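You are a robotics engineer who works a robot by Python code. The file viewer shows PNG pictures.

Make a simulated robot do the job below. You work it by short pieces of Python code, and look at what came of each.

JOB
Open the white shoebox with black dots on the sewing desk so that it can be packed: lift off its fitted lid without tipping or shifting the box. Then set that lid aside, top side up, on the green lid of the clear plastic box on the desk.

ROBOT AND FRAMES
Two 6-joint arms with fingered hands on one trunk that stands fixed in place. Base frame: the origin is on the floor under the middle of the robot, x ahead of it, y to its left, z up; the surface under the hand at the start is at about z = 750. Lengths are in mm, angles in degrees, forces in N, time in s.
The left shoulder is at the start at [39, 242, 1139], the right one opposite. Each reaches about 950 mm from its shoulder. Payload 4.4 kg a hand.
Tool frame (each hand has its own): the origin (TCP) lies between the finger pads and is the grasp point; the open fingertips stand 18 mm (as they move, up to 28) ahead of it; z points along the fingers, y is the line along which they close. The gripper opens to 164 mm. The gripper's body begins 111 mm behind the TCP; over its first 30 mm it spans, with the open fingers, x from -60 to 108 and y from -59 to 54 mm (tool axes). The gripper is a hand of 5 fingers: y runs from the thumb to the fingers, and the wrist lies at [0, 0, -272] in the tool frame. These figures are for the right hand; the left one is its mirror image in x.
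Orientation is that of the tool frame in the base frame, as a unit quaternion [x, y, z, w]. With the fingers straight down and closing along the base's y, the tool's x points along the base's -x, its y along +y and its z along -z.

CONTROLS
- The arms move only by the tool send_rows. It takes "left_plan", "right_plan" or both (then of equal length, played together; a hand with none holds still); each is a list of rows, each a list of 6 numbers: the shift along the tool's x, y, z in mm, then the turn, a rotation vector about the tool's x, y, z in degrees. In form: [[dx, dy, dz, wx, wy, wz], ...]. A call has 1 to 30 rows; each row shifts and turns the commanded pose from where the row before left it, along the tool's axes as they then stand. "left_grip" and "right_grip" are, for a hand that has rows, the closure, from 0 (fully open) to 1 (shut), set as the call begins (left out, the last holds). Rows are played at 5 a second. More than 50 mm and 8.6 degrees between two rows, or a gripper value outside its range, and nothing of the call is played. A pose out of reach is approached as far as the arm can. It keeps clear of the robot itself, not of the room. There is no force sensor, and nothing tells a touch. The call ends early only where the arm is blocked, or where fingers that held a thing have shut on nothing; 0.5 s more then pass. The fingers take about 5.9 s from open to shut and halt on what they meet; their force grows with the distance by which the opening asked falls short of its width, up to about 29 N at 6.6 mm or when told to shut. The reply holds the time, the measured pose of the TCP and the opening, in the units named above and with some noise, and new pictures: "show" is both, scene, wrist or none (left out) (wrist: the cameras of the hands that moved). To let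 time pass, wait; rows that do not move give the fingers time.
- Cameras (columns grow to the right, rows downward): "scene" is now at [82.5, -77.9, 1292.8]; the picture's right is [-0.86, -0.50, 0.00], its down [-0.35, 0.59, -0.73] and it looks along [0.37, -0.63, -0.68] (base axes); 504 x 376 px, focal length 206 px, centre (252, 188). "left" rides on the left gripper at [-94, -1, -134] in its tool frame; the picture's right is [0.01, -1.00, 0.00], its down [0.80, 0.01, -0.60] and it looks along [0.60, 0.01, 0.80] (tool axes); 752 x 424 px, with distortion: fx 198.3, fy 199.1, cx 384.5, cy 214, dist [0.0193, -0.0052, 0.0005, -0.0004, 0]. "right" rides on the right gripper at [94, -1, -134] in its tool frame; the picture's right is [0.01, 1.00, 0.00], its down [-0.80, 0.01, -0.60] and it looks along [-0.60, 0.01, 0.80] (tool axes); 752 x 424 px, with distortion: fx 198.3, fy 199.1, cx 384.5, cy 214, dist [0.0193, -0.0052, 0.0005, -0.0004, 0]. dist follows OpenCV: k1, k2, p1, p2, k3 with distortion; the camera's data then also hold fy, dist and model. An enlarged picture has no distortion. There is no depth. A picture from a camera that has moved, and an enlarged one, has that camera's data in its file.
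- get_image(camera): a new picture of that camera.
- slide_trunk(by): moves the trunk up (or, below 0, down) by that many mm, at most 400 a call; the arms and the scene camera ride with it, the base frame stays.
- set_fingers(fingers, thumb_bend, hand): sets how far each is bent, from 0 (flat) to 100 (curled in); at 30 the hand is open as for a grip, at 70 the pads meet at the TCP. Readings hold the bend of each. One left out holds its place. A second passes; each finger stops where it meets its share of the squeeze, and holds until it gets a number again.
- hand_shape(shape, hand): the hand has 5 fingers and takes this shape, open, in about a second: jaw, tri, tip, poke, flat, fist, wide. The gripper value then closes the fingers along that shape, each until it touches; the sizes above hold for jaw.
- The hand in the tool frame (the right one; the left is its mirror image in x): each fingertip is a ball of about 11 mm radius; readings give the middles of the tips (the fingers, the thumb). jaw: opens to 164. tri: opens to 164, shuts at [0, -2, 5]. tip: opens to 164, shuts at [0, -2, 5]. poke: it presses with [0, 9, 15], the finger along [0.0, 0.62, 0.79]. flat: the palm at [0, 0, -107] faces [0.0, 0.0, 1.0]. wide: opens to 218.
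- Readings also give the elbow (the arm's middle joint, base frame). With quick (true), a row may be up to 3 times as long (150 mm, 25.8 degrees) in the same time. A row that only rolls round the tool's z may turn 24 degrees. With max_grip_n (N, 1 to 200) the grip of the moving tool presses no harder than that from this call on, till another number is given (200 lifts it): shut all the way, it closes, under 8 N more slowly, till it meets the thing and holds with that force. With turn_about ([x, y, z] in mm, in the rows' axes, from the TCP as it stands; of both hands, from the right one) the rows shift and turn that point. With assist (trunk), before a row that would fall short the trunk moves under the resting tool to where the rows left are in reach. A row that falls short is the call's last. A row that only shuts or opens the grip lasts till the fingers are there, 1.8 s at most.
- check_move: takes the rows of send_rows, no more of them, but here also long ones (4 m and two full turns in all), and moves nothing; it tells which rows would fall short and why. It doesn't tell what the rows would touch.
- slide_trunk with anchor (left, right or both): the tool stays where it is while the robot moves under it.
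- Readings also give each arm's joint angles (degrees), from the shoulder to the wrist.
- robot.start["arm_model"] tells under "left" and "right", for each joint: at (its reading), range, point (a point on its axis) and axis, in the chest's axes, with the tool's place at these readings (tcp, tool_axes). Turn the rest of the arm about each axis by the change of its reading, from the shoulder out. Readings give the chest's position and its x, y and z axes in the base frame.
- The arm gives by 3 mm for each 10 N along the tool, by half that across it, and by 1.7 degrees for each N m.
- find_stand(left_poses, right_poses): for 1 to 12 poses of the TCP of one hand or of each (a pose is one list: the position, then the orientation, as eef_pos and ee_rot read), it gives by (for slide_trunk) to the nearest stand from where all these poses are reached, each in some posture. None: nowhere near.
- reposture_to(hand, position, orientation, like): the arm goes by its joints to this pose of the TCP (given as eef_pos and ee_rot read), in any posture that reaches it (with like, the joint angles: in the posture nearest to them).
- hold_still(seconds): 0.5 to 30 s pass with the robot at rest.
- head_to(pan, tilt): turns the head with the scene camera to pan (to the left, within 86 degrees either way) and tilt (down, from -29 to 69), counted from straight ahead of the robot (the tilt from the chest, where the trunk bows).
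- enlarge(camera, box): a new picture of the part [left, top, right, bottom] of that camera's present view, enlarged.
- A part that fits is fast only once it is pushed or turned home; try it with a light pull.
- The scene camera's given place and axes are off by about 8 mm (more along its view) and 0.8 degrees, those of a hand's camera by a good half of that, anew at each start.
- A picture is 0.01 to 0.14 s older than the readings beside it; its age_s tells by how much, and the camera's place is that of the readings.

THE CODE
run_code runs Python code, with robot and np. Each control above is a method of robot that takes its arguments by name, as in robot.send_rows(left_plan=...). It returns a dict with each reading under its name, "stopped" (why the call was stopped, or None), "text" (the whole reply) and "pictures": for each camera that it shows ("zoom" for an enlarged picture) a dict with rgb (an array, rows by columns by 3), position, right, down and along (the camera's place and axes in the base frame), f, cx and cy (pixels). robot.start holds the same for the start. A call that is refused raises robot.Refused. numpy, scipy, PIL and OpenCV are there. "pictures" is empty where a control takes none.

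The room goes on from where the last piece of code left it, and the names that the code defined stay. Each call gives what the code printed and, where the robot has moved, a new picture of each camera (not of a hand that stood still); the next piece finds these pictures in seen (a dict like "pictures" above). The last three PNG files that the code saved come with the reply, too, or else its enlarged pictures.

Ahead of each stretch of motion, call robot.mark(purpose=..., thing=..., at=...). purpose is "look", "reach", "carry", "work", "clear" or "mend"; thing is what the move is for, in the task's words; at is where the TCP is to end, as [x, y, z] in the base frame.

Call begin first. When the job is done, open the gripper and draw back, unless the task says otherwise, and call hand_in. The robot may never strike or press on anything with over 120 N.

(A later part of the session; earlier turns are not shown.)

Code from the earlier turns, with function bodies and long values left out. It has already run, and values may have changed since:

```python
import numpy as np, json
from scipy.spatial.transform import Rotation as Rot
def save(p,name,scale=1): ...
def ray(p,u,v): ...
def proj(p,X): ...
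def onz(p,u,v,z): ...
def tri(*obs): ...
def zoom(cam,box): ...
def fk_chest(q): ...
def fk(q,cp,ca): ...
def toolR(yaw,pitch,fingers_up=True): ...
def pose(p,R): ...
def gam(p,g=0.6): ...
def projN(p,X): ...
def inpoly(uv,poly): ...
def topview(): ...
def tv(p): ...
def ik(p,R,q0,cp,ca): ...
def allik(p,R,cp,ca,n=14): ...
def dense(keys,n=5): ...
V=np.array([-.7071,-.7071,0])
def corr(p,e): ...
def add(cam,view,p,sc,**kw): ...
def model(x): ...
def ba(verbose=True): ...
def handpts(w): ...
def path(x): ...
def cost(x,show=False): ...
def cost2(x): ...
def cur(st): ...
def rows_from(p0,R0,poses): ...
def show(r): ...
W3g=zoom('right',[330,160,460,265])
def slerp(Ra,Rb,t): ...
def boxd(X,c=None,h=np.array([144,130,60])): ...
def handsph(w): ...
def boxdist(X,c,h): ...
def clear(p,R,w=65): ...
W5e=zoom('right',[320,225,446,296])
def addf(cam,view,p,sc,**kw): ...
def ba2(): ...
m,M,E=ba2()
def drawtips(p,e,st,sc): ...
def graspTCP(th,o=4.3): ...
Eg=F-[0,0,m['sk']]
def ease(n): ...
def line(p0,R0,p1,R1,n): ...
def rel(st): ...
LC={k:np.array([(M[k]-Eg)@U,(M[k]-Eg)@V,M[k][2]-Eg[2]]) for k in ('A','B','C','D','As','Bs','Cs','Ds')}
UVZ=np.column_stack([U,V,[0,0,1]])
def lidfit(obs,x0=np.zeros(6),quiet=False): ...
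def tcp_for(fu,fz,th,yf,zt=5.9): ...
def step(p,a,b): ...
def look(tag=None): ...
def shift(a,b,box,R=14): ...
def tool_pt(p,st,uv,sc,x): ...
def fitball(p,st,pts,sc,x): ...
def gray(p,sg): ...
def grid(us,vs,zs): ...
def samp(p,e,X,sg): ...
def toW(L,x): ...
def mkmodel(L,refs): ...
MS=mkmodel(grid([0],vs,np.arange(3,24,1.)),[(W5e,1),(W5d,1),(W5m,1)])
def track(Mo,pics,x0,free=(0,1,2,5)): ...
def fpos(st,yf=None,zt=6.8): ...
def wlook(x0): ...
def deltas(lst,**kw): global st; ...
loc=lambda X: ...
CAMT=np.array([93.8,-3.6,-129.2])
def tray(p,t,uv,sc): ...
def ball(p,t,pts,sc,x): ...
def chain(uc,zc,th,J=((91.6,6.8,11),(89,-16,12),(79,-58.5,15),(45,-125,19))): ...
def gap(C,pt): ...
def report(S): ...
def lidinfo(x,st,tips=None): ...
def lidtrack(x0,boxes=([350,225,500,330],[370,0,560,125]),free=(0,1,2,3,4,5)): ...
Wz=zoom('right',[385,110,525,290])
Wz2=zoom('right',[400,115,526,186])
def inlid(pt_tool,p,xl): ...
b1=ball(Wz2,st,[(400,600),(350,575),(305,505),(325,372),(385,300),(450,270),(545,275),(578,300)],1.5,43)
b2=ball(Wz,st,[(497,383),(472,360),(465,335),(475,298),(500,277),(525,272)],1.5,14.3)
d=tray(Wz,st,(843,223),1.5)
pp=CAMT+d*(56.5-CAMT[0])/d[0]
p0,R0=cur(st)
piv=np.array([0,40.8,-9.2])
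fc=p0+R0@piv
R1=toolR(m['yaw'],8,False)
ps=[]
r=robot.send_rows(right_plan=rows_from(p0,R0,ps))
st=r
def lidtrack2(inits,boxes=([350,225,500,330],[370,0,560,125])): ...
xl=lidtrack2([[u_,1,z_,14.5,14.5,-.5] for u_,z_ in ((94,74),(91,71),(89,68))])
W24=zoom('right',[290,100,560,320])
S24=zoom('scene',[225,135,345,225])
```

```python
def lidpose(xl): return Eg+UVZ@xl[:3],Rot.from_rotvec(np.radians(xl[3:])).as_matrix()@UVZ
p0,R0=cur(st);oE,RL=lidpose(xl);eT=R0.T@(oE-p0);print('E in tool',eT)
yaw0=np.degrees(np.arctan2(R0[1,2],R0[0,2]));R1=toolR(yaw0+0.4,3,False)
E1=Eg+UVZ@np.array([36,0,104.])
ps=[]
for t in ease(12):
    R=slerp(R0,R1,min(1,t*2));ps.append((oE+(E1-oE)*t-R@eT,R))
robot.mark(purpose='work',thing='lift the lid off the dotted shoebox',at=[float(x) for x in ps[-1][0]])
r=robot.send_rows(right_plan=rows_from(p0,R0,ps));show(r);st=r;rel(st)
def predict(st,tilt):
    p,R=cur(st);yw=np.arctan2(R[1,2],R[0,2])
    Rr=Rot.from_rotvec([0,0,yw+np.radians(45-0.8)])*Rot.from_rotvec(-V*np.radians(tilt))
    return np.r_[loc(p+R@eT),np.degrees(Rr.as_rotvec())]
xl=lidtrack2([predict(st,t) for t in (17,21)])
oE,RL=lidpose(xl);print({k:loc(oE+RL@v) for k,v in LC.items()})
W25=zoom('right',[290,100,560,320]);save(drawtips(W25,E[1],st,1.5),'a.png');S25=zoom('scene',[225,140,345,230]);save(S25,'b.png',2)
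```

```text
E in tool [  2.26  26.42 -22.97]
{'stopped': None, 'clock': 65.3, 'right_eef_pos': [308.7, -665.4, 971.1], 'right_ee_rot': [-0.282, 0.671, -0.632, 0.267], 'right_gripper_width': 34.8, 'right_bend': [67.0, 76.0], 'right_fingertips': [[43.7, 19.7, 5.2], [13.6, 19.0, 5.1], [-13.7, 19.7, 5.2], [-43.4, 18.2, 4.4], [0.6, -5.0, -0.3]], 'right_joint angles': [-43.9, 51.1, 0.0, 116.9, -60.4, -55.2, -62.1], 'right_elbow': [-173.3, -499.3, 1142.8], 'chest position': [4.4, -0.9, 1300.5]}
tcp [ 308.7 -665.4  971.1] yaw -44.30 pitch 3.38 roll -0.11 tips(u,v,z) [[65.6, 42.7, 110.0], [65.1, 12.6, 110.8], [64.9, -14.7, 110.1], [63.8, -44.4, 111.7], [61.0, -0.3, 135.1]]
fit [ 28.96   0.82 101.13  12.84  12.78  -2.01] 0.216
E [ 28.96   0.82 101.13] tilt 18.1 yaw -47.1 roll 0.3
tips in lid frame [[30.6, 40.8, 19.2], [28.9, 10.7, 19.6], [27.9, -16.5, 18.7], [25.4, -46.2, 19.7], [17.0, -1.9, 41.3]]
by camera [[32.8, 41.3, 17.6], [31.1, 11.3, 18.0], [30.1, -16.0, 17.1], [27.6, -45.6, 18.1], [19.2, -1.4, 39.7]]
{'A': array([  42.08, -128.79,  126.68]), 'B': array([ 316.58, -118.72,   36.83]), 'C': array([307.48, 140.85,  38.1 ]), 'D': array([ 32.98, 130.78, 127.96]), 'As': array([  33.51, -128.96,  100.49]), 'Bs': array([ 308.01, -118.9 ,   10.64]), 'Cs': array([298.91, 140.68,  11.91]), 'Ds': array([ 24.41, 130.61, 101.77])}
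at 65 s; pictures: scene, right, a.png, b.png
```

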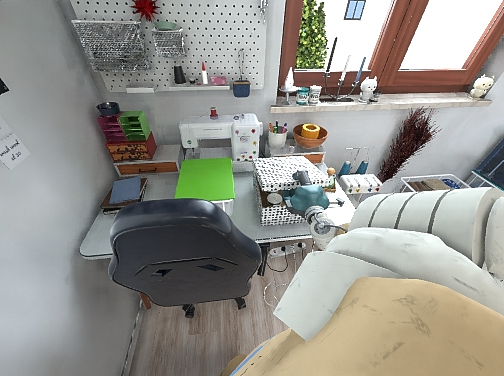

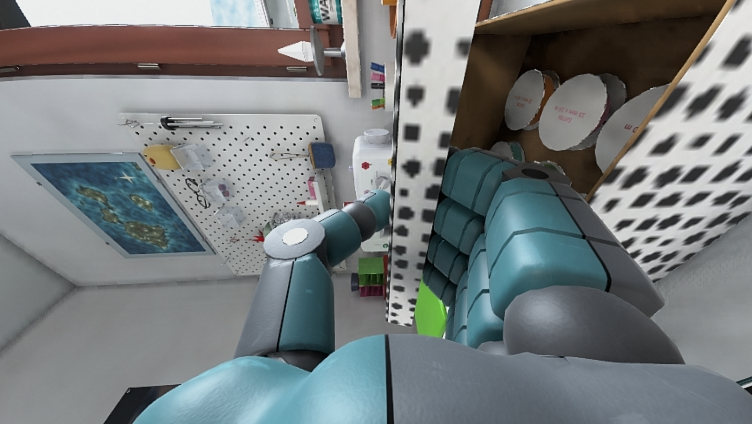

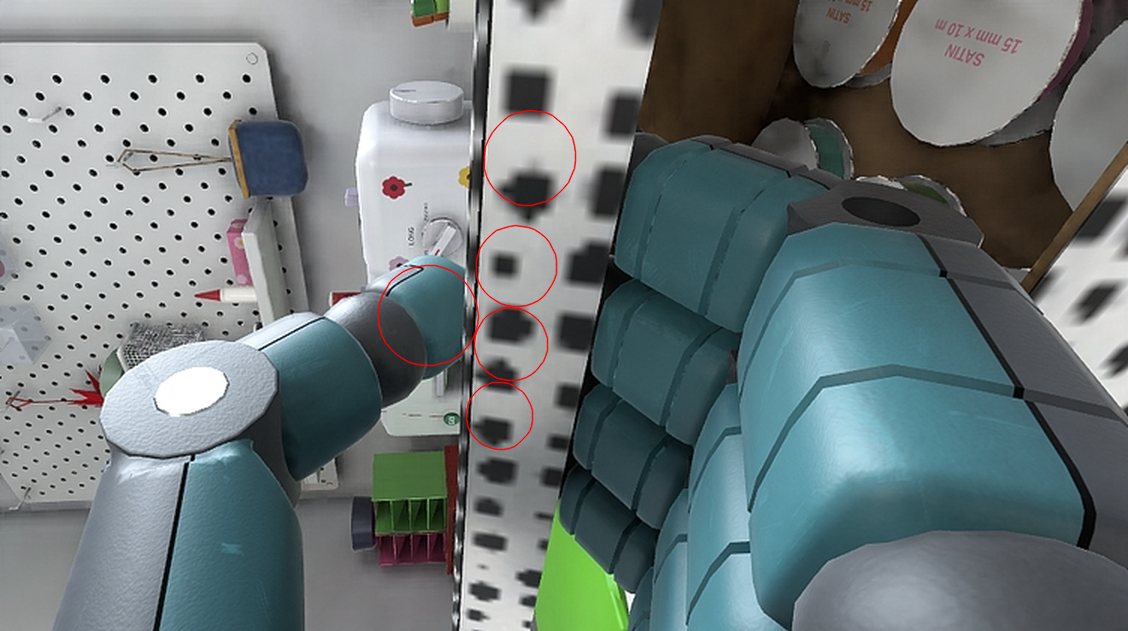

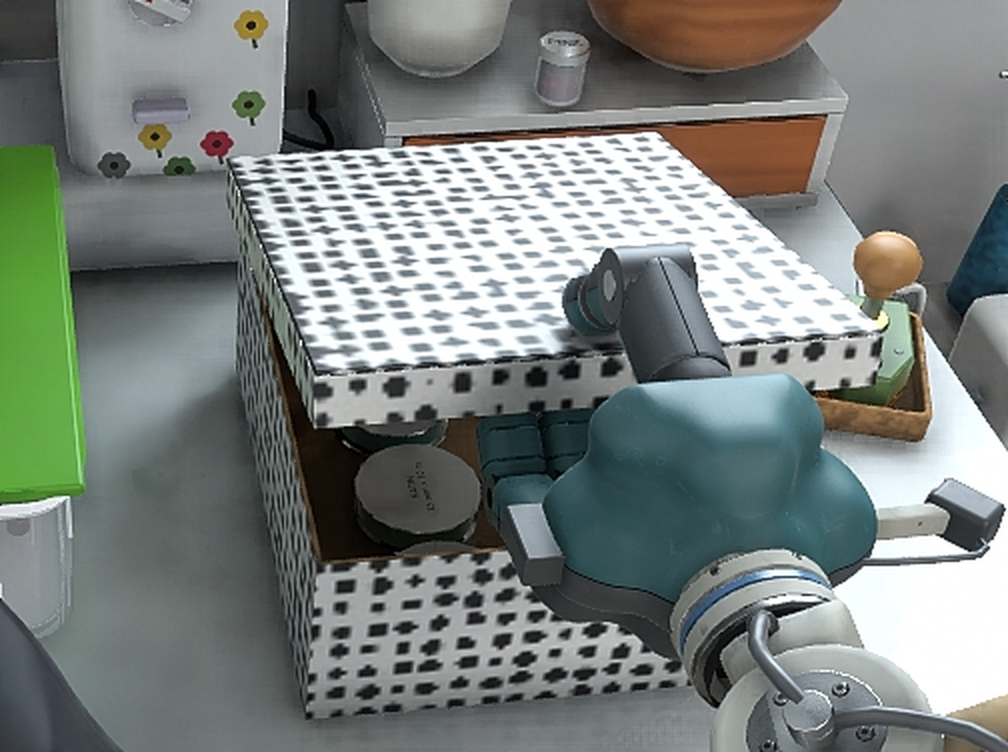

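```python
x,out=lidfit([(S25,0,2,dict(A=(313,375),As=(317,430),B=(226,159),C=(654,131),D=(882,333),Ds=(877,385)))]);lidinfo(x,st)
xi=np.r_[UVZ.T@x[:3],x[3:]]
xl=lidtrack2([xi]+[np.r_[u_,1,z_,xi[3:]] for u_ in (20,25) for z_ in (102,106)],boxes=([350,235,500,335],[370,0,560,125]))
oE,RL=lidpose(xl);print({k:loc(oE+RL@v) for k,v in LC.items()})
print('box corner',loc(onz(corr(S25,E[0]),305/2,718/2,m['z0'])))
```

```text
rms 0.57 {'A': [28.9, 0.4, 100.7], 'B': [19.2, -2.9, 26.7], 'C': [22.3, -2.9, 26.5], 'D': [31.9, 0.4, 100.6], 'As': [21.8, 0.5, 101.7], 'Bs': [12.2, -2.8, 27.6], 'Cs': [15.2, -2.8, 27.4], 'Ds': [24.9, 0.5, 101.5]}
E [ 23.36   0.48 101.56] tilt 14.8 yaw -44.3 roll -0.0
tips in lid frame [[35.3, 42.7, 18.1], [35.0, 12.6, 18.8], [35.2, -14.7, 18.2], [34.1, -44.4, 19.5], [24.9, -0.3, 41.3]]
fit [ 25.6    0.94 101.68  10.87  10.72   0.31] 0.053
E [ 25.6    0.94 101.68] tilt 15.3 yaw -44.7 roll -0.1
tips in lid frame [[33.2, 42.0, 17.8], [32.8, 11.9, 18.4], [32.9, -15.4, 17.7], [31.6, -45.1, 18.9], [22.5, -1.1, 40.7]]
by camera [[35.3, 42.6, 16.1], [34.9, 12.5, 16.7], [34.9, -14.8, 16.0], [33.7, -44.5, 17.2], [24.6, -0.5, 39.1]]
{'A': array([  32.24, -128.9 ,  128.58]), 'B': array([ 311.06, -130.39,   52.51]), 'C': array([312.28, 129.34,  51.88]), 'D': array([ 33.46, 130.83, 127.95]), 'As': array([  24.99, -128.93,  102.  ]), 'Bs': array([ 303.81, -130.42,   25.93]), 'Cs': array([305.03, 129.31,  25.3 ]), 'Ds': array([ 26.21, 130.8 , 101.37])}
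box corner [  14.07 -126.07  -91.55]
at 65 s; pictures: 207_zoom.png, 208_zoom.png
```

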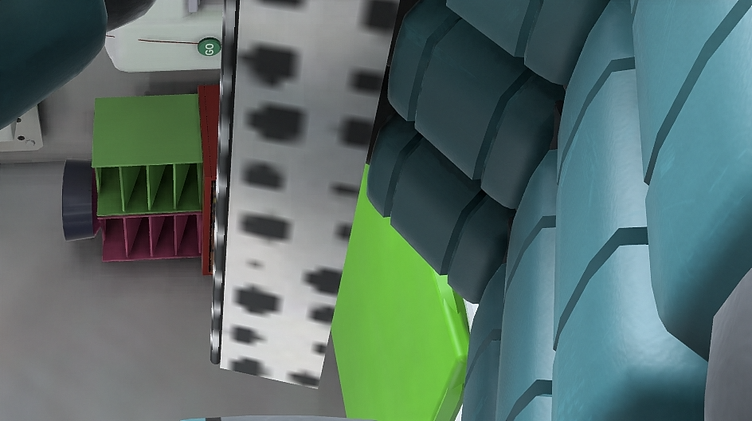

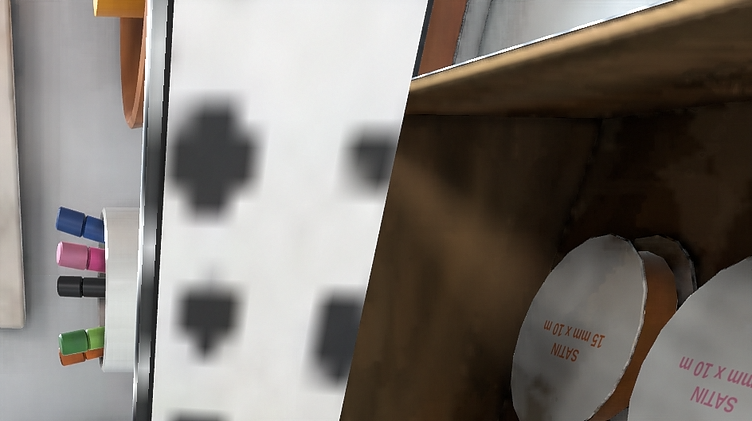

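```python
p0,R0=cur(st)
robot.mark(purpose='mend',thing='dotted shoebox, back to its place',at=[float(a) for a in p0+UVZ@np.array([-15.5,0,-15])])
deltas([(0,0.3,-3),(0,0.7,-8),(-1,0.7,-12.5),(-3,0.7,-15),(-6,0.7,-15),(-9,0.7,-15),(-11.5,0.7,-15),(-14,0.7,-15),(-15.5,0.7,-15)])
S26=zoom('scene',[225,140,345,230]);save(S26,'b.png',2)
S=zoom('scene',[240,170,336,242]);report(S)
xl=lidtrack2([xl+[-15.5,0.7,-15,0,0,0]],boxes=([350,235,500,335],[370,0,560,125]))
oE,RL=lidpose(xl);print({k:loc(oE+RL@v) for k,v in LC.items()})
```

```text
{'stopped': None, 'clock': 67.4, 'right_eef_pos': [297.3, -655.3, 956.4], 'right_ee_rot': [-0.282, 0.67, -0.632, 0.267], 'right_gripper_width': 34.8, 'right_bend': [67.0, 76.0], 'right_fingertips': [[43.7, 19.7, 5.2], [13.6, 19.0, 5.1], [-13.7, 19.7, 5.2], [-43.4, 18.2, 4.4], [0.6, -5.0, -0.3]], 'right_joint angles': [-44.4, 46.4, 0.0, 116.3, -64.9, -53.1, -61.9], 'right_elbow': [-189.9, -477.4, 1129.3], 'chest position': [4.5, -1.0, 1300.5]}
tcp [ 297.3 -655.3  956.4] yaw -44.27 pitch 3.31 roll -0.08 tips(u,v,z) [[50.4, 43.6, 95.3], [50.0, 13.6, 96.1], [49.7, -13.7, 95.4], [48.6, -43.4, 97.0], [45.8, 0.6, 120.4]]
box mm (u,v) [0.4  6.36] raw [2.08, -0.09, 0.98] bg [-5.38 -0.08] [-5.66, 1.01, 0.98]
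fit [ 8.23  1.52 87.95 10.59 10.43  0.41] 0.051
E [ 8.23  1.52 87.95] tilt 14.9 yaw -44.6 roll -0.2
tips in lid frame [[35.7, 42.4, 17.2], [35.3, 12.3, 17.8], [35.4, -15.0, 17.1], [34.1, -44.7, 18.3], [25.1, -0.7, 40.2]]
by camera [[35.3, 42.7, 16.1], [34.9, 12.6, 16.6], [35.0, -14.7, 15.9], [33.7, -44.4, 17.1], [24.7, -0.4, 39.0]]
{'A': array([  14.47, -128.32,  114.94]), 'B': array([ 293.8 , -130.31,   40.8 ]), 'C': array([295.46, 129.42,  40.08]), 'D': array([ 16.13, 131.41, 114.22]), 'As': array([   7.4 , -128.35,   88.31]), 'Bs': array([ 286.73, -130.34,   14.16]), 'Cs': array([288.39, 129.39,  13.44]), 'Ds': array([  9.06, 131.38,  87.59])}
at 68 s; pictures: scene, right, b.png
```

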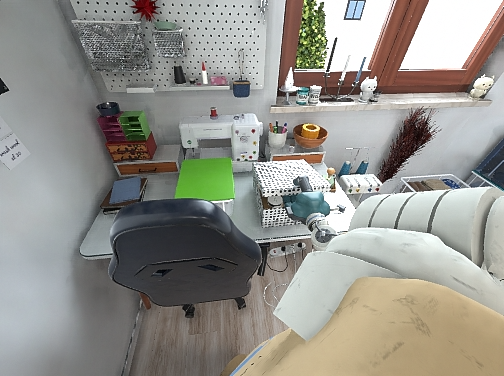

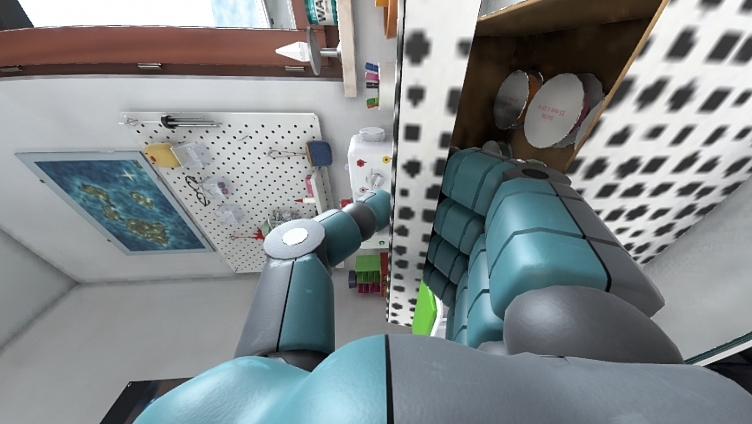

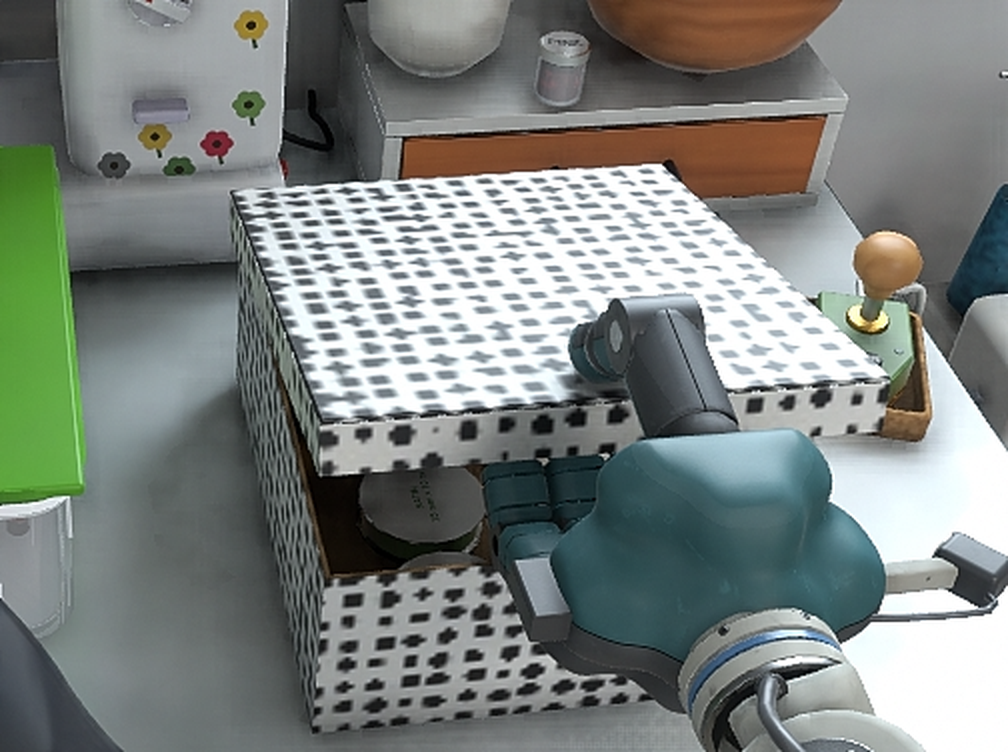

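```python
p0,R0=cur(st);eT=R0.T@(oE-p0);RT=R0.T@RL;print(eT)
cp=np.array(st['chest position']);ca=st['chest axes']
def hand_for(Eloc,yaw,pitch):
    R=toolR(yaw,pitch,False);return Eg+UVZ@np.array(Eloc,float)-R@eT,R
def lidpts(p,R): return {k:loc(p+R@eT+R@RT@v) for k,v in LC.items()}
def carry(psi,pit,c=(194,-351),n=22,hover=14):
    R=toolR(psi,pit,False);a=UVZ.T@(R@RT)[:,0];dirh=a[:2]/np.linalg.norm(a[:2])
    Fm=np.array(c)+144.5*dirh;F0=loc(oE+RL[:,0]*289);y0=np.degrees(np.arctan2(R0[1,2],R0[0,2]));ps=[]
    def by_far(Fl,yaw,pitch):
        R=toolR(yaw,pitch,False);return hand_for(np.array(Fl)-289*UVZ.T@(R@RT)[:,0],yaw,pitch)
    for d in ((2.5,0,2),(4,0,9),(4,0,19),(4,-2,30)): ps.append(by_far(F0+d,y0,3.3))
    Fs=F0+(4,-2,30)
    for t,k in zip(ease(n),np.linspace(0,1,n+1)[1:]):
        f=Fs[:2]*(1-t)+Fm*t+np.array([-18*np.sin(np.pi*t),0])
        z_=Fs[2]*(1-k)+(30+hover)*k+22*np.sin(np.pi*k)**0.7 if k<1 else 30+hover
        ps.append(by_far(np.r_[f,z_],y0+(psi-y0)*t,3.3+(pit-3.3)*t))
    return ps
for psi,pit in ((-3,3.3),(-3,9),(-3,13),(-7,11)):
    ps=carry(psi,pit);q=np.array(st['right_joint angles']);print(psi,pit)
    for i,(p,R) in enumerate(ps):
        q,e=ik(p,R,q,cp,ca);lp_=np.array(list(lidpts(p,R).values()))
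        if i%4==1: print('  ',p.round(),q.round(),round(e,1),'clear',clear(p,R,10),'lid max u %.0f min z %.0f max v %.0f'%(lp_[:,0].max(),lp_[:,2].min(),lp_[:,1].max()))
    print(robot.check_move(right_plan=rows_from(p0,R0,ps))['text'][:150])
```

```text
[  1.05  29.55 -35.95]
-3 3.3
   [ 300. -658.  965.] [-44.  48.   0. 117. -63. -54. -63.] 0.0 clear (131, 12) lid max u 299 min z 23 max v 131
   [ 305. -651.  995.] [-46.  55.   0. 122. -58. -58. -63.] 0.0 clear (139, 40) lid max u 301 min z 53 max v 124
   [ 333. -618. 1004.] [-45.  55.   0. 124. -59. -54. -65.] 0.0 clear (121, 49) lid max u 309 min z 62 max v 84
   [ 384. -572. 1008.] [-41.  53.   0. 124. -60. -43. -68.] 0.0 clear (97, 51) lid max u 326 min z 66 max v 16
   [ 455. -535. 1007.] [-31.  52.   0. 118. -59. -29. -71.] 0.0 clear (77, 50) lid max u 354 min z 64 max v -64
   [ 523. -513. 1001.] [-21.  49.   0. 109. -58. -16. -75.] 0.0 clear (69, 66) lid max u 382 min z 58 max v -134
   [ 553. -505.  987.] [-15.  46.   0. 103. -65.  -8. -70.] 0.0 clear (75, 69) lid max u 394 min z 44 max v -164
every row is in reach
right fingertips at the last pose, as now bent (base frame): [[554.0, -548.0, 966.0], [556.0, -519.0, 966.0], [557.0, -491.0, 96
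-3 9
   [ 300. -658.  965.] [-44.  48.   0. 117. -63. -54. -63.] 0.0 clear (131, 12) lid max u 299 min z 23 max v 131
   [ 306. -652.  996.] [-46.  55.   0. 122. -57. -59. -63.] 0.0 clear (140, 41) lid max u 301 min z 53 max v 124
   [ 334. -619. 1009.] [-46.  58.   0. 125. -56. -55. -65.] 0.0 clear (125, 54) lid max u 309 min z 62 max v 83
   [ 388. -574. 1019.] [-42.  60.   0. 126. -53. -47. -69.] 0.0 clear (106, 64) lid max u 327 min z 66 max v 15
   [ 463. -538. 1024.] [-32.  60.   0. 122. -45. -34. -77.] 0.0 clear (86, 71) lid max u 356 min z 64 max v -66
   [ 533. -514. 1022.] [-20.  57.   0. 114. -28. -21. -96.] 0.0 clear (80, 90) lid max u 384 min z 58 max v -139
   [ 565. -506. 1010.] [ -14.   53.    0.  108.  -13.  -14. -114.] 0.0 clear (85, 98) lid max u 396 min z 44 max v -170
every row is in reach
right fingertips at the last pose, as now bent (base frame): [[564.0, -548.0, 989.0], [566.0, -519.0, 989.0], [567.0, -492.0, 98
-3 13
   [ 300. -658.  965.] [-44.  48.   0. 117. -63. -54. -63.] 0.0 clear (131, 12) lid max u 299 min z 23 max v 131
   [ 306. -652.  996.] [-46.  55.   0. 122. -57. -59. -63.] 0.0 clear (140, 41) lid max u 301 min z 53 max v 124
   [ 335. -620. 1012.] [-46.  60.   0. 126. -54. -56. -65.] 0.0 clear (128, 58) lid max u 309 min z 62 max v 83
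   [ 391. -576. 1026.] [-42.  65.   0. 128. -48. -50. -69.] 0.0 clear (112, 74) lid max u 328 min z 66 max v 14
   [ 468. -539. 1035.] [-32.  67.   0. 124. -36. -37. -78.] 0.0 clear (92, 86) lid max u 357 min z 64 max v -69
   [ 542. -515. 1037.] [ -19.   62.    0.  116.  -14.  -24. -103.] 0.0 clear (88, 107) lid max u 385 min z 58 max v -143
   [ 574. -506. 1026.] [ -12.   58.    0.  110.    3.  -20. -125.] 0.0 clear (93, 115) lid max u 397 min z 44 max v -175
every row is in reach
right fingertips at the last pose, as now bent (base frame): [[572.0, -549.0, 1005.0], [573.0, -520.0, 1005.0], [575.0, -492.0, 
-7 11
   [ 300. -658.  965.] [-44.  48.   0. 117. -63. -54. -63.] 0.0 clear (131, 12) lid max u 299 min z 23 max v 131
   [ 306. -652.  996.] [-46.  55.   0. 122. -57. -59. -64.] 0.0 clear (140, 41) lid max u 301 min z 53 max v 123
   [ 336. -619. 1010.] [-45.  58.   0. 126. -54. -56. -67.] 0.0 clear (124, 56) lid max u 309 min z 62 max v 81
   [ 393. -573. 1022.] [-40.  59.   0. 128. -48. -49. -74.] 0.0 clear (103, 69) lid max u 326 min z 66 max v 11
   [ 468. -535. 1029.] [-29.  59.   0. 124. -36. -38. -86.] 0.0 clear (79, 79) lid max u 355 min z 64 max v -71
   [ 539. -510. 1030.] [ -18.   55.    0.  117.  -18.  -28. -107.] 0.0 clear (70, 102) lid max u 384 min z 58 max v -142
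   [ 570. -500. 1018.] [ -12.   51.    0.  112.   -7.  -24. -121.] 0.0 clear (76, 111) lid max u 396 min z 44 max v -173
every row is in reach
right fingertips at the last pose, as now bent (base frame): [[565.0, -543.0, 997.0], [569.0, -514.0, 997.0], [572.0, -486.0, 99
at 68 s; pictures: scene
```

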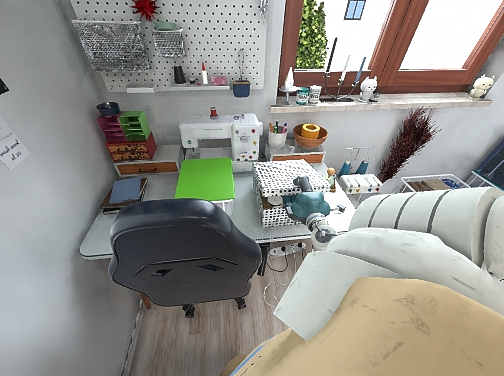

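```python
PSI=-7
ps=carry(PSI,7,c=(193,-351),hover=12)
rows=rows_from(p0,R0,ps);print(robot.check_move(right_plan=rows)['text'][:60])
robot.mark(purpose='carry',thing='shoebox lid, to the green lid of the clear plastic box',at=[float(a) for a in ps[-1][0]])
r=robot.send_rows(right_plan=rows);show(r);st=r;rel(st)
def predict2(st):
    p,R=cur(st);return np.r_[loc(p+R@eT),np.degrees(Rot.from_matrix(R@RT@UVZ.T).as_rotvec())]
xl=lidtrack2([predict2(st)],boxes=([350,235,500,335],[370,0,560,125]))
oE,RL=lidpose(xl);print({k:loc(oE+RL@v) for k,v in LC.items()})
S27=zoom('scene',[150,125,345,240]);save(S27,'b.png',2.5);W27=zoom('right',[380,0,752,330]);save(W27,'a.png',1.5)
```

```text
every row is in reach
right fingertips at the last pose, as 
{'stopped': None, 'clock': 73.7, 'right_eef_pos': [559.0, -498.5, 999.0], 'right_ee_rot': [-0.496, 0.56, -0.498, 0.439], 'right_gripper_width': 34.8, 'right_bend': [67.0, 76.0], 'right_fingertips': [[43.7, 19.7, 5.2], [13.6, 19.0, 5.1], [-13.7, 19.7, 5.2], [-43.4, 18.2, 4.4], [0.6, -5.0, -0.3]], 'right_joint angles': [-15.3, 46.7, 0.0, 109.9, -26.6, -17.8, -107.0], 'right_elbow': [-36.4, -497.2, 1059.5], 'chest position': [6.2, -0.2, 1299.0]}
tcp [ 559.  -498.5  999. ] yaw -7.07 pitch 6.83 roll 0.13 tips(u,v,z) [[149.1, -263.1, 137.9], [130.6, -286.9, 138.5], [113.8, -308.4, 137.8], [95.1, -331.4, 139.3], [120.6, -295.6, 163.0]]
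fit [  90.59 -271.81  131.81    8.27   16.84   37.1 ] 0.048
E [  90.59 -271.81  131.81] tilt 18.4 yaw -7.6 roll 0.0
tips in lid frame [[34.3, 42.5, 17.8], [33.8, 12.4, 18.4], [33.9, -14.9, 17.6], [32.5, -44.6, 18.7], [23.6, -0.6, 40.7]]
by camera [[35.3, 42.4, 16.0], [34.8, 12.3, 16.6], [34.8, -15.0, 15.8], [33.5, -44.7, 17.0], [24.6, -0.7, 38.9]]
{'A': array([  18.61, -380.28,  157.84]), 'B': array([ 236.46, -546.77,   66.45]), 'C': array([ 394.24, -340.45,   66.69]), 'D': array([ 176.39, -173.96,  158.07]), 'As': array([  11.7 , -374.97,  131.69]), 'Bs': array([ 229.55, -541.46,   40.31]), 'Cs': array([ 387.33, -335.14,   40.54]), 'Ds': array([ 169.48, -168.65,  131.93])}
at 74 s; pictures: scene, right, b.png, a.png
```

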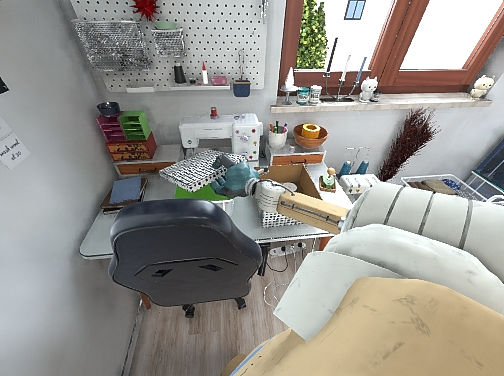

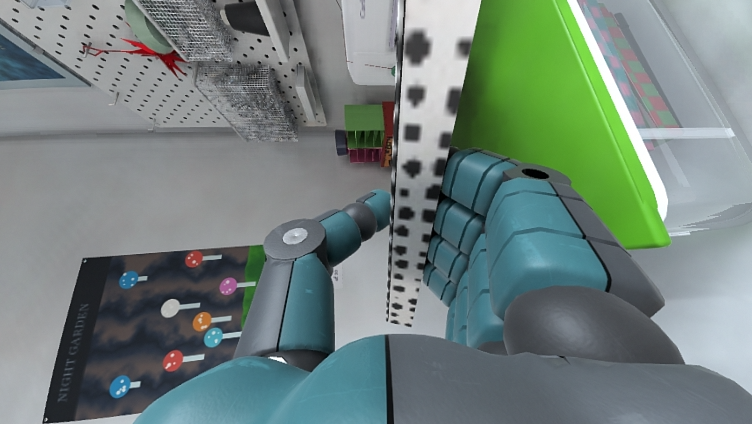

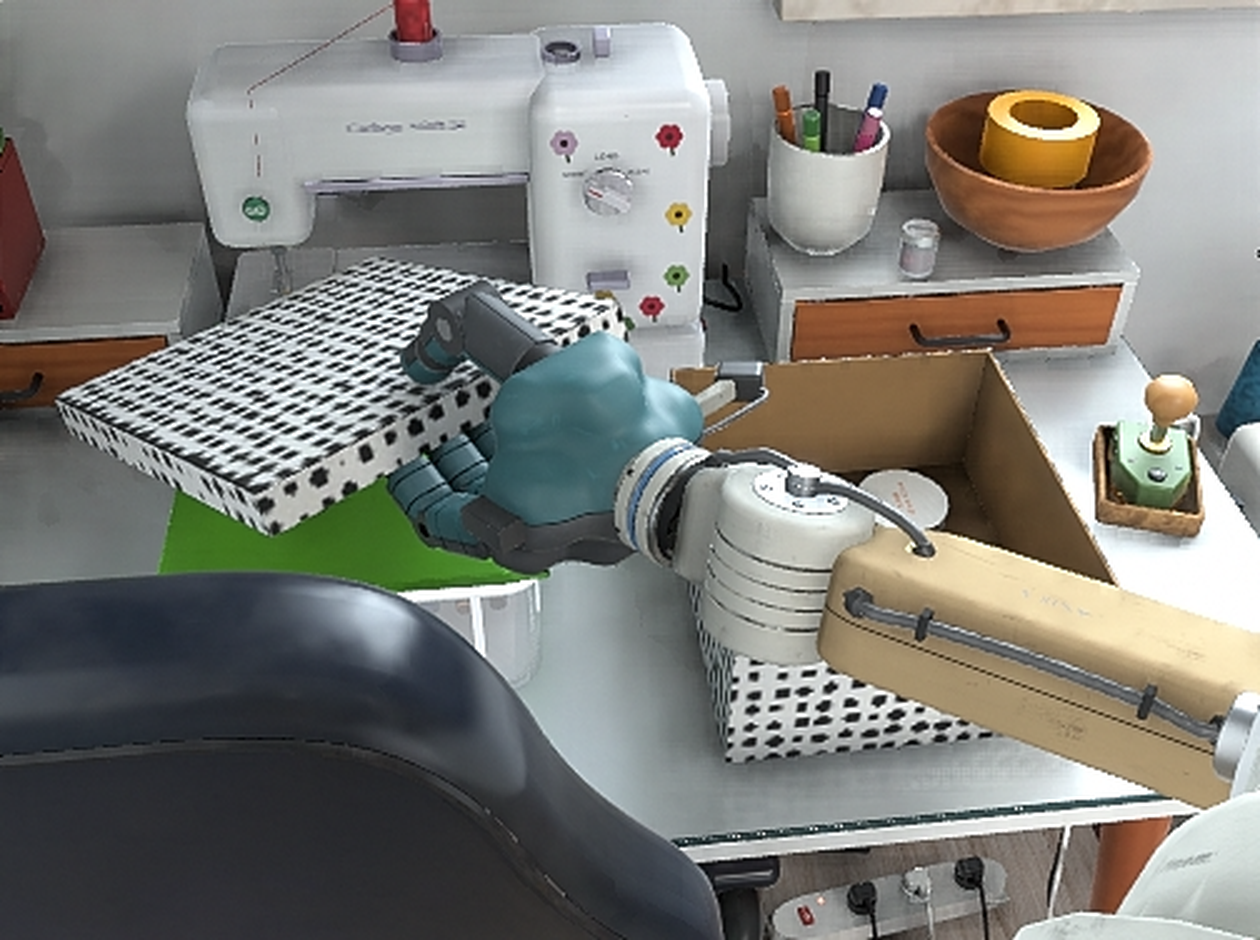

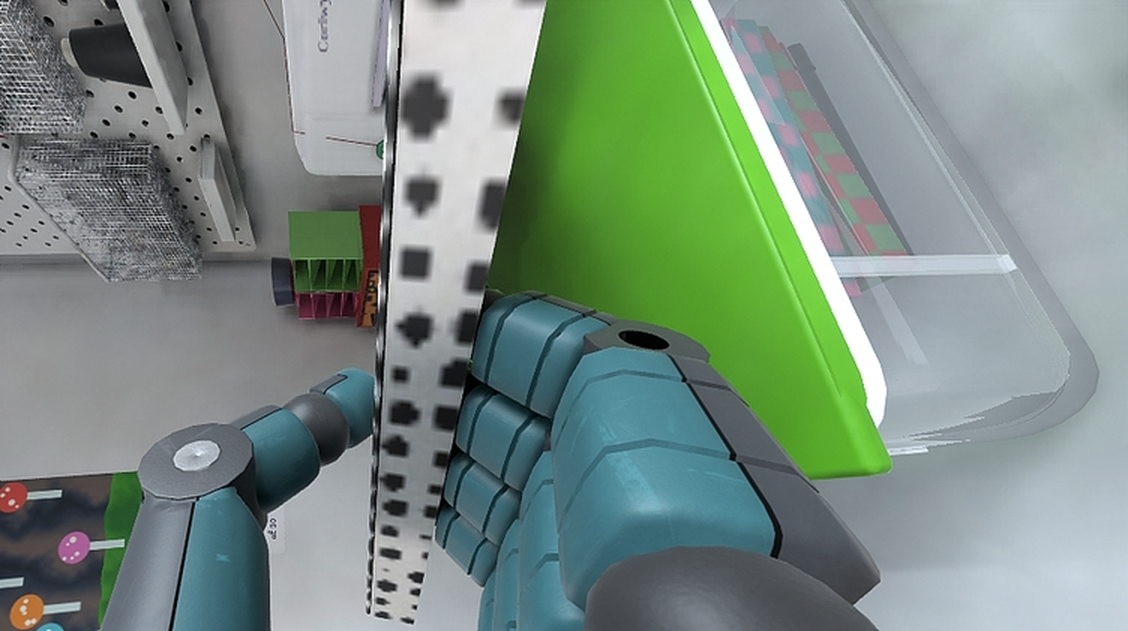

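```python
gA=tri((corr(W27,E[1]),884/1.5,458/1.5),(corr(W3g,E[1]),455/1.5,182/1.5),(corr(W5e,E[1]),303/1.5,402/1.5));print('green corner',loc(gA[0]),gA[1])
assert abs(loc(gA[0])[2]-30)<3
p0,R0=cur(st)
robot.mark(purpose='carry',thing='shoebox lid, onto the green lid of the clear plastic box',at=[float(a) for a in p0+[0,0,-12.5]])
deltas([(0,0,-2.5),(0,0,-7),(0,0,-10.5),(0,0,-12.5)])
xl=lidtrack2([predict2(st)],boxes=([350,235,500,335],[370,0,560,125]))
oE,RL=lidpose(xl);print({k:loc(oE+RL@v) for k,v in LC.items()})
Fw=oE+RL[:,0]*289;dh=RL[:,0]*[1,1,0];dh/=np.linalg.norm(dh)
p0,R0=cur(st);e0=R0.T@(oE-p0);yw=np.degrees(np.arctan2(R0[1,2],R0[0,2]));pit0=-np.degrees(np.arcsin(R0[2,2]));GZ=Eg[2]+30.3
Rf=toolR(yw,17,False);zf=GZ+11+3.5-(Rf@np.array([0,91.6,6.8]))[2]
ps=[]
for t in np.linspace(0,1,28)[1:]:
    R=toolR(yw,pit0+(17-pit0)*t,False);e=e0+np.array([0,41*t,3*min(1,t*4)]);z_=p0[2]+(zf-p0[2])*t
    h=z_+(R@e)[2]-GZ;Ew=Fw-dh*np.sqrt(289**2-h*h);p=Ew-R@e;p[2]=z_;ps.append((p,R))
print(p0,ps[0][0],ps[-1][0],h,clear(*ps[-1],161));rows=rows_from(p0,R0,ps);print(robot.check_move(right_plan=rows)['text'][:60])
```

```text
green corner [  73.67 -230.2    28.27] [4.1, 2.7, 1.7]
{'stopped': None, 'clock': 74.8, 'right_eef_pos': [559.2, -498.7, 985.4], 'right_ee_rot': [-0.495, 0.56, -0.498, 0.439], 'right_gripper_width': 35.2, 'right_bend': [67.0, 76.0], 'right_fingertips': [[43.7, 19.7, 5.2], [13.6, 19.0, 5.1], [-13.7, 19.7, 5.2], [-43.4, 18.2, 4.4], [0.6, -5.0, -0.3]], 'right_joint angles': [-15.0, 44.7, 0.0, 108.2, -28.9, -16.1, -106.6], 'right_elbow': [-36.7, -495.0, 1055.0], 'chest position': [6.2, -0.2, 1298.9]}
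tcp [ 559.2 -498.7  985.4] yaw -7.13 pitch 6.78 roll 0.08 tips(u,v,z) [[149.4, -263.1, 124.3], [130.9, -286.9, 124.9], [114.1, -308.4, 124.2], [95.4, -331.5, 125.7], [120.9, -295.6, 149.4]]
fit [  89.61 -271.68  120.67    8.13   16.33   37.16] 0.047
E [  89.6  -271.67  120.67] tilt 17.9 yaw -7.5 roll -0.1
tips in lid frame [[36.2, 43.1, 15.5], [35.8, 13.0, 16.1], [35.9, -14.3, 15.3], [34.6, -44.0, 16.4], [25.8, 0.0, 38.5]]
by camera [[35.4, 42.6, 15.8], [35.0, 12.5, 16.3], [35.0, -14.8, 15.5], [33.8, -44.5, 16.7], [24.9, -0.5, 38.8]]
{'A': array([  17.42, -379.93,  147.  ]), 'B': array([ 235.74, -547.14,   58.1 ]), 'C': array([ 393.61, -340.88,   57.86]), 'D': array([ 175.28, -173.68,  146.77]), 'As': array([  10.67, -374.8 ,  120.78]), 'Bs': array([ 229.  , -542.  ,   31.88]), 'Cs': array([ 386.86, -335.75,   31.64]), 'Ds': array([ 168.54, -168.54,  120.55])}
[ 559.2 -498.7  985.4] [ 559.03 -498.72  985.03] [ 561.82 -499.    975.42] 47.609353964176535 (68, 83)
every row is in reach
right fingertips at the last pose, as
at 75 s; pictures: scene, right, 228_zoom.png, 229_zoom.png
```

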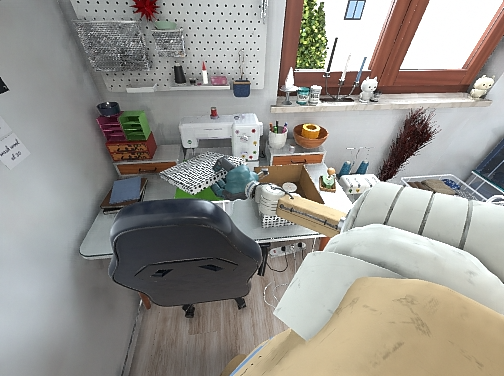

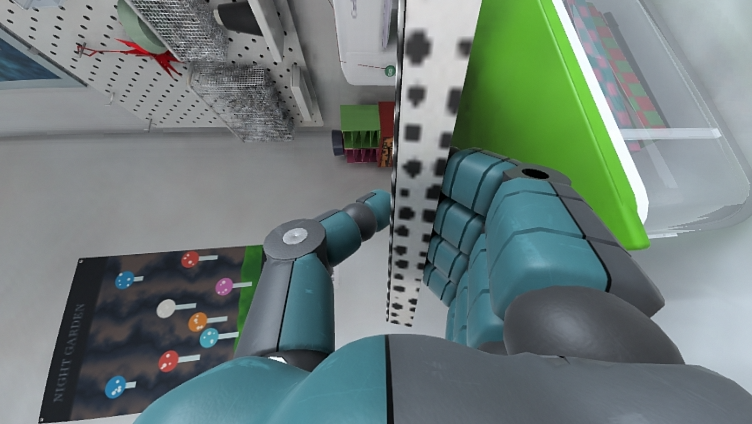

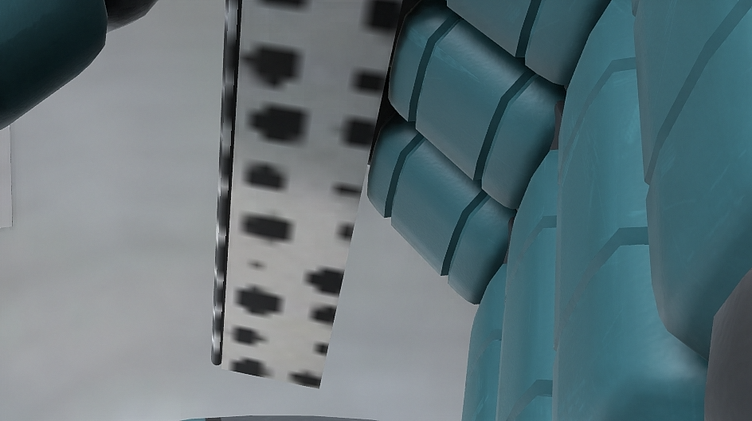

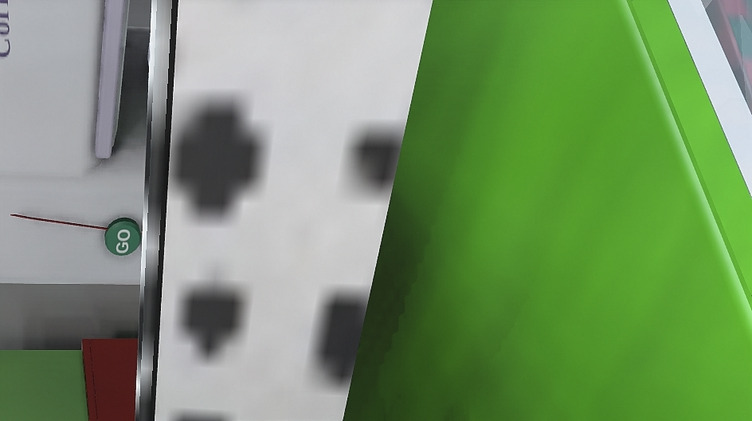

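```python
robot.mark(purpose='carry',thing='shoebox lid, onto the green lid of the clear plastic box',at=[float(a) for a in ps[-1][0]])
r=robot.send_rows(right_plan=rows,right_grip=0.02);show(r);st=r;rel(st)
S28=zoom('scene',[150,125,290,229]);save(S28,'b.png',2.5);W28=zoom('right',[380,0,752,360]);save(W28,'a.png',1.5)
```

```text
{'stopped': None, 'clock': 80.4, 'right_eef_pos': [560.9, -497.8, 978.2], 'right_ee_rot': [-0.531, 0.602, -0.447, 0.394], 'right_gripper_width': 162.2, 'right_bend': [30.0, 31.0], 'right_fingertips': [[43.7, 93.2, 7.2], [13.5, 93.0, 7.3], [-14.2, 92.4, 7.1], [-43.5, 92.9, 7.3], [-0.1, -94.9, 3.1]], 'right_joint angles': [-13.4, 50.0, 0.0, 111.4, 1.4, -25.8, -130.0], 'right_elbow': [-24.1, -512.6, 1072.7], 'chest position': [6.1, -0.2, 1298.9]}
tcp [ 560.9 -497.8  978.2] yaw -7.19 pitch 16.83 roll 0.02 tips(u,v,z) [[131.8, -250.9, 45.9], [113.4, -274.8, 46.0], [96.4, -296.7, 46.7], [78.5, -319.9, 46.1], [144.8, -316.5, 227.1]]
at 80 s; pictures: scene, right, b.png, a.png
```

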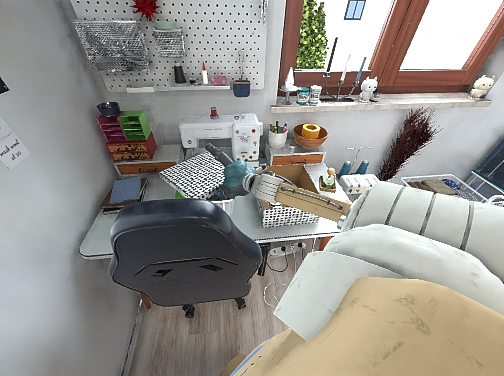

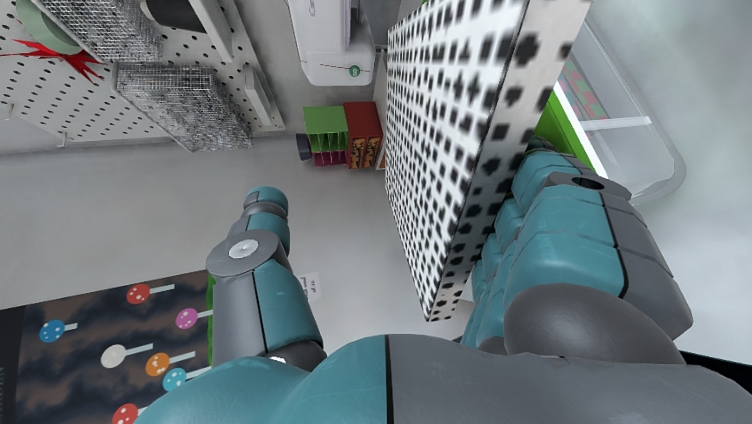

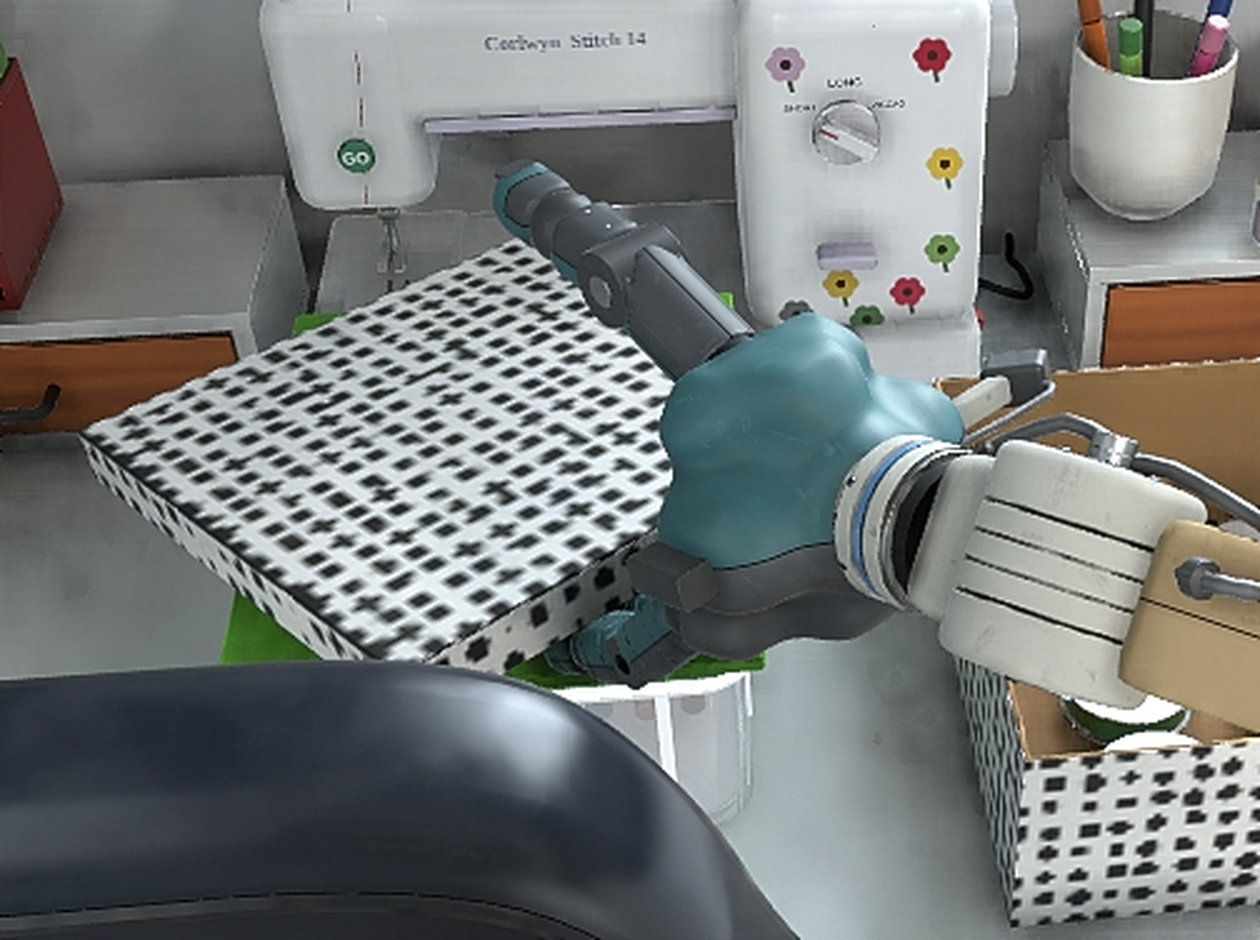

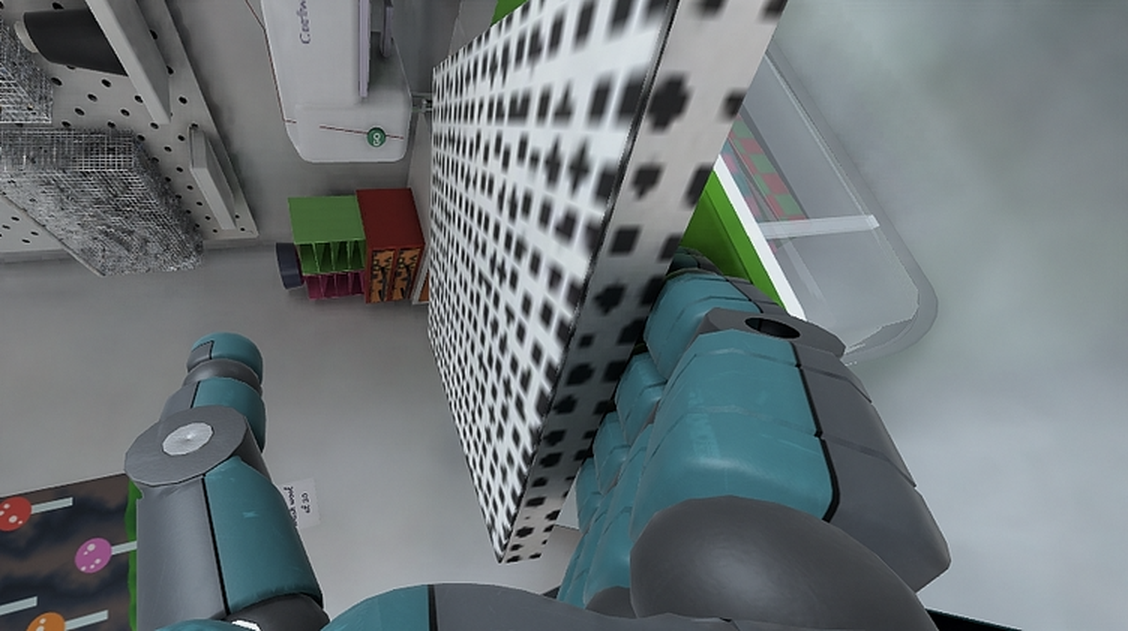

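```python
x,out=lidfit([(S28,0,2.5,dict(B=(78,432),C=(518,236))),(W28,1,1.5,dict(A=(500,562),As=(540,560),B=(428,335),C=(433,70)))],x0=np.r_[UVZ@np.array([80,-263,78]),4,8,37],quiet=True)
oE,RL=lidinfo(x,st);print({k:loc(v) for k,v in out.items()},'centre',loc((out['A']+out['C'])/2))
p0,R0=cur(st);tip=p0+R0@np.array([0,92.8,7]);ins=(tip-oE)@dh;print('fingertips inside by',ins)
d2=UVZ.T@dh;L=ins+13
lst=[]
for t in np.linspace(0,1,19)[1:]:
    s_=L*(1.35*t-0.35*t*t);lst.append(np.r_[-d2[:2]*s_,-2.5*min(1,t*3)])
robot.mark(purpose='clear',thing='shoebox lid',at=[float(a) for a in p0+UVZ@lst[-1]])
print(clear(p0+UVZ@lst[-1],R0,162))
deltas(lst)
S29=zoom('scene',[150,125,290,229]);save(S29,'b.png',2.5);W29=zoom('right',[380,0,752,360]);save(W29,'a.png',1.5)
```

```text
E [  84.11 -275.07   70.84] tilt 8.0 yaw -8.2 roll 0.4
tips in lid frame [[23.9, 47.8, -22.2], [23.5, 17.6, -21.9], [22.9, -10.1, -21.1], [22.6, -39.4, -21.5], [48.1, 4.5, 164.5]]
{'A': array([   9.17, -381.47,   97.11]), 'B': array([ 238.43, -552.82,   57.06]), 'C': array([ 394.16, -344.95,   59.1 ]), 'D': array([ 164.9 , -173.6 ,   99.15]), 'As': array([   6.25, -379.01,   69.82]), 'Bs': array([ 235.51, -550.36,   29.77]), 'Cs': array([ 391.23, -342.49,   31.81]), 'Ds': array([ 161.97, -171.14,   71.86])} centre [ 201.67 -363.21   78.11]
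fingertips inside by 22.767014061837056
(51, 66)
{'stopped': None, 'clock': 84.5, 'right_eef_pos': [528.1, -492.7, 977.5], 'right_ee_rot': [-0.533, 0.599, -0.448, 0.396], 'right_gripper_width': 162.2, 'right_bend': [30.0, 31.0], 'right_fingertips': [[43.7, 93.2, 7.2], [13.5, 93.0, 7.3], [-14.2, 92.4, 7.1], [-43.5, 92.9, 7.3], [-0.1, -94.9, 3.1]], 'right_joint angles': [-19.4, 52.4, 0.0, 115.9, -6.1, -25.3, -121.0], 'right_elbow': [-53.7, -519.9, 1094.6], 'chest position': [5.6, 0.7, 1298.2]}
tcp [ 528.1 -492.7  977.5] yaw -6.86 pitch 16.57 roll 0.18 tips(u,v,z) [[105.8, -231.4, 45.2], [87.2, -255.2, 45.3], [70.1, -277.0, 45.8], [52.0, -300.0, 45.2], [117.4, -297.0, 226.5]]
at 84 s; pictures: scene, right, b.png, a.png
```

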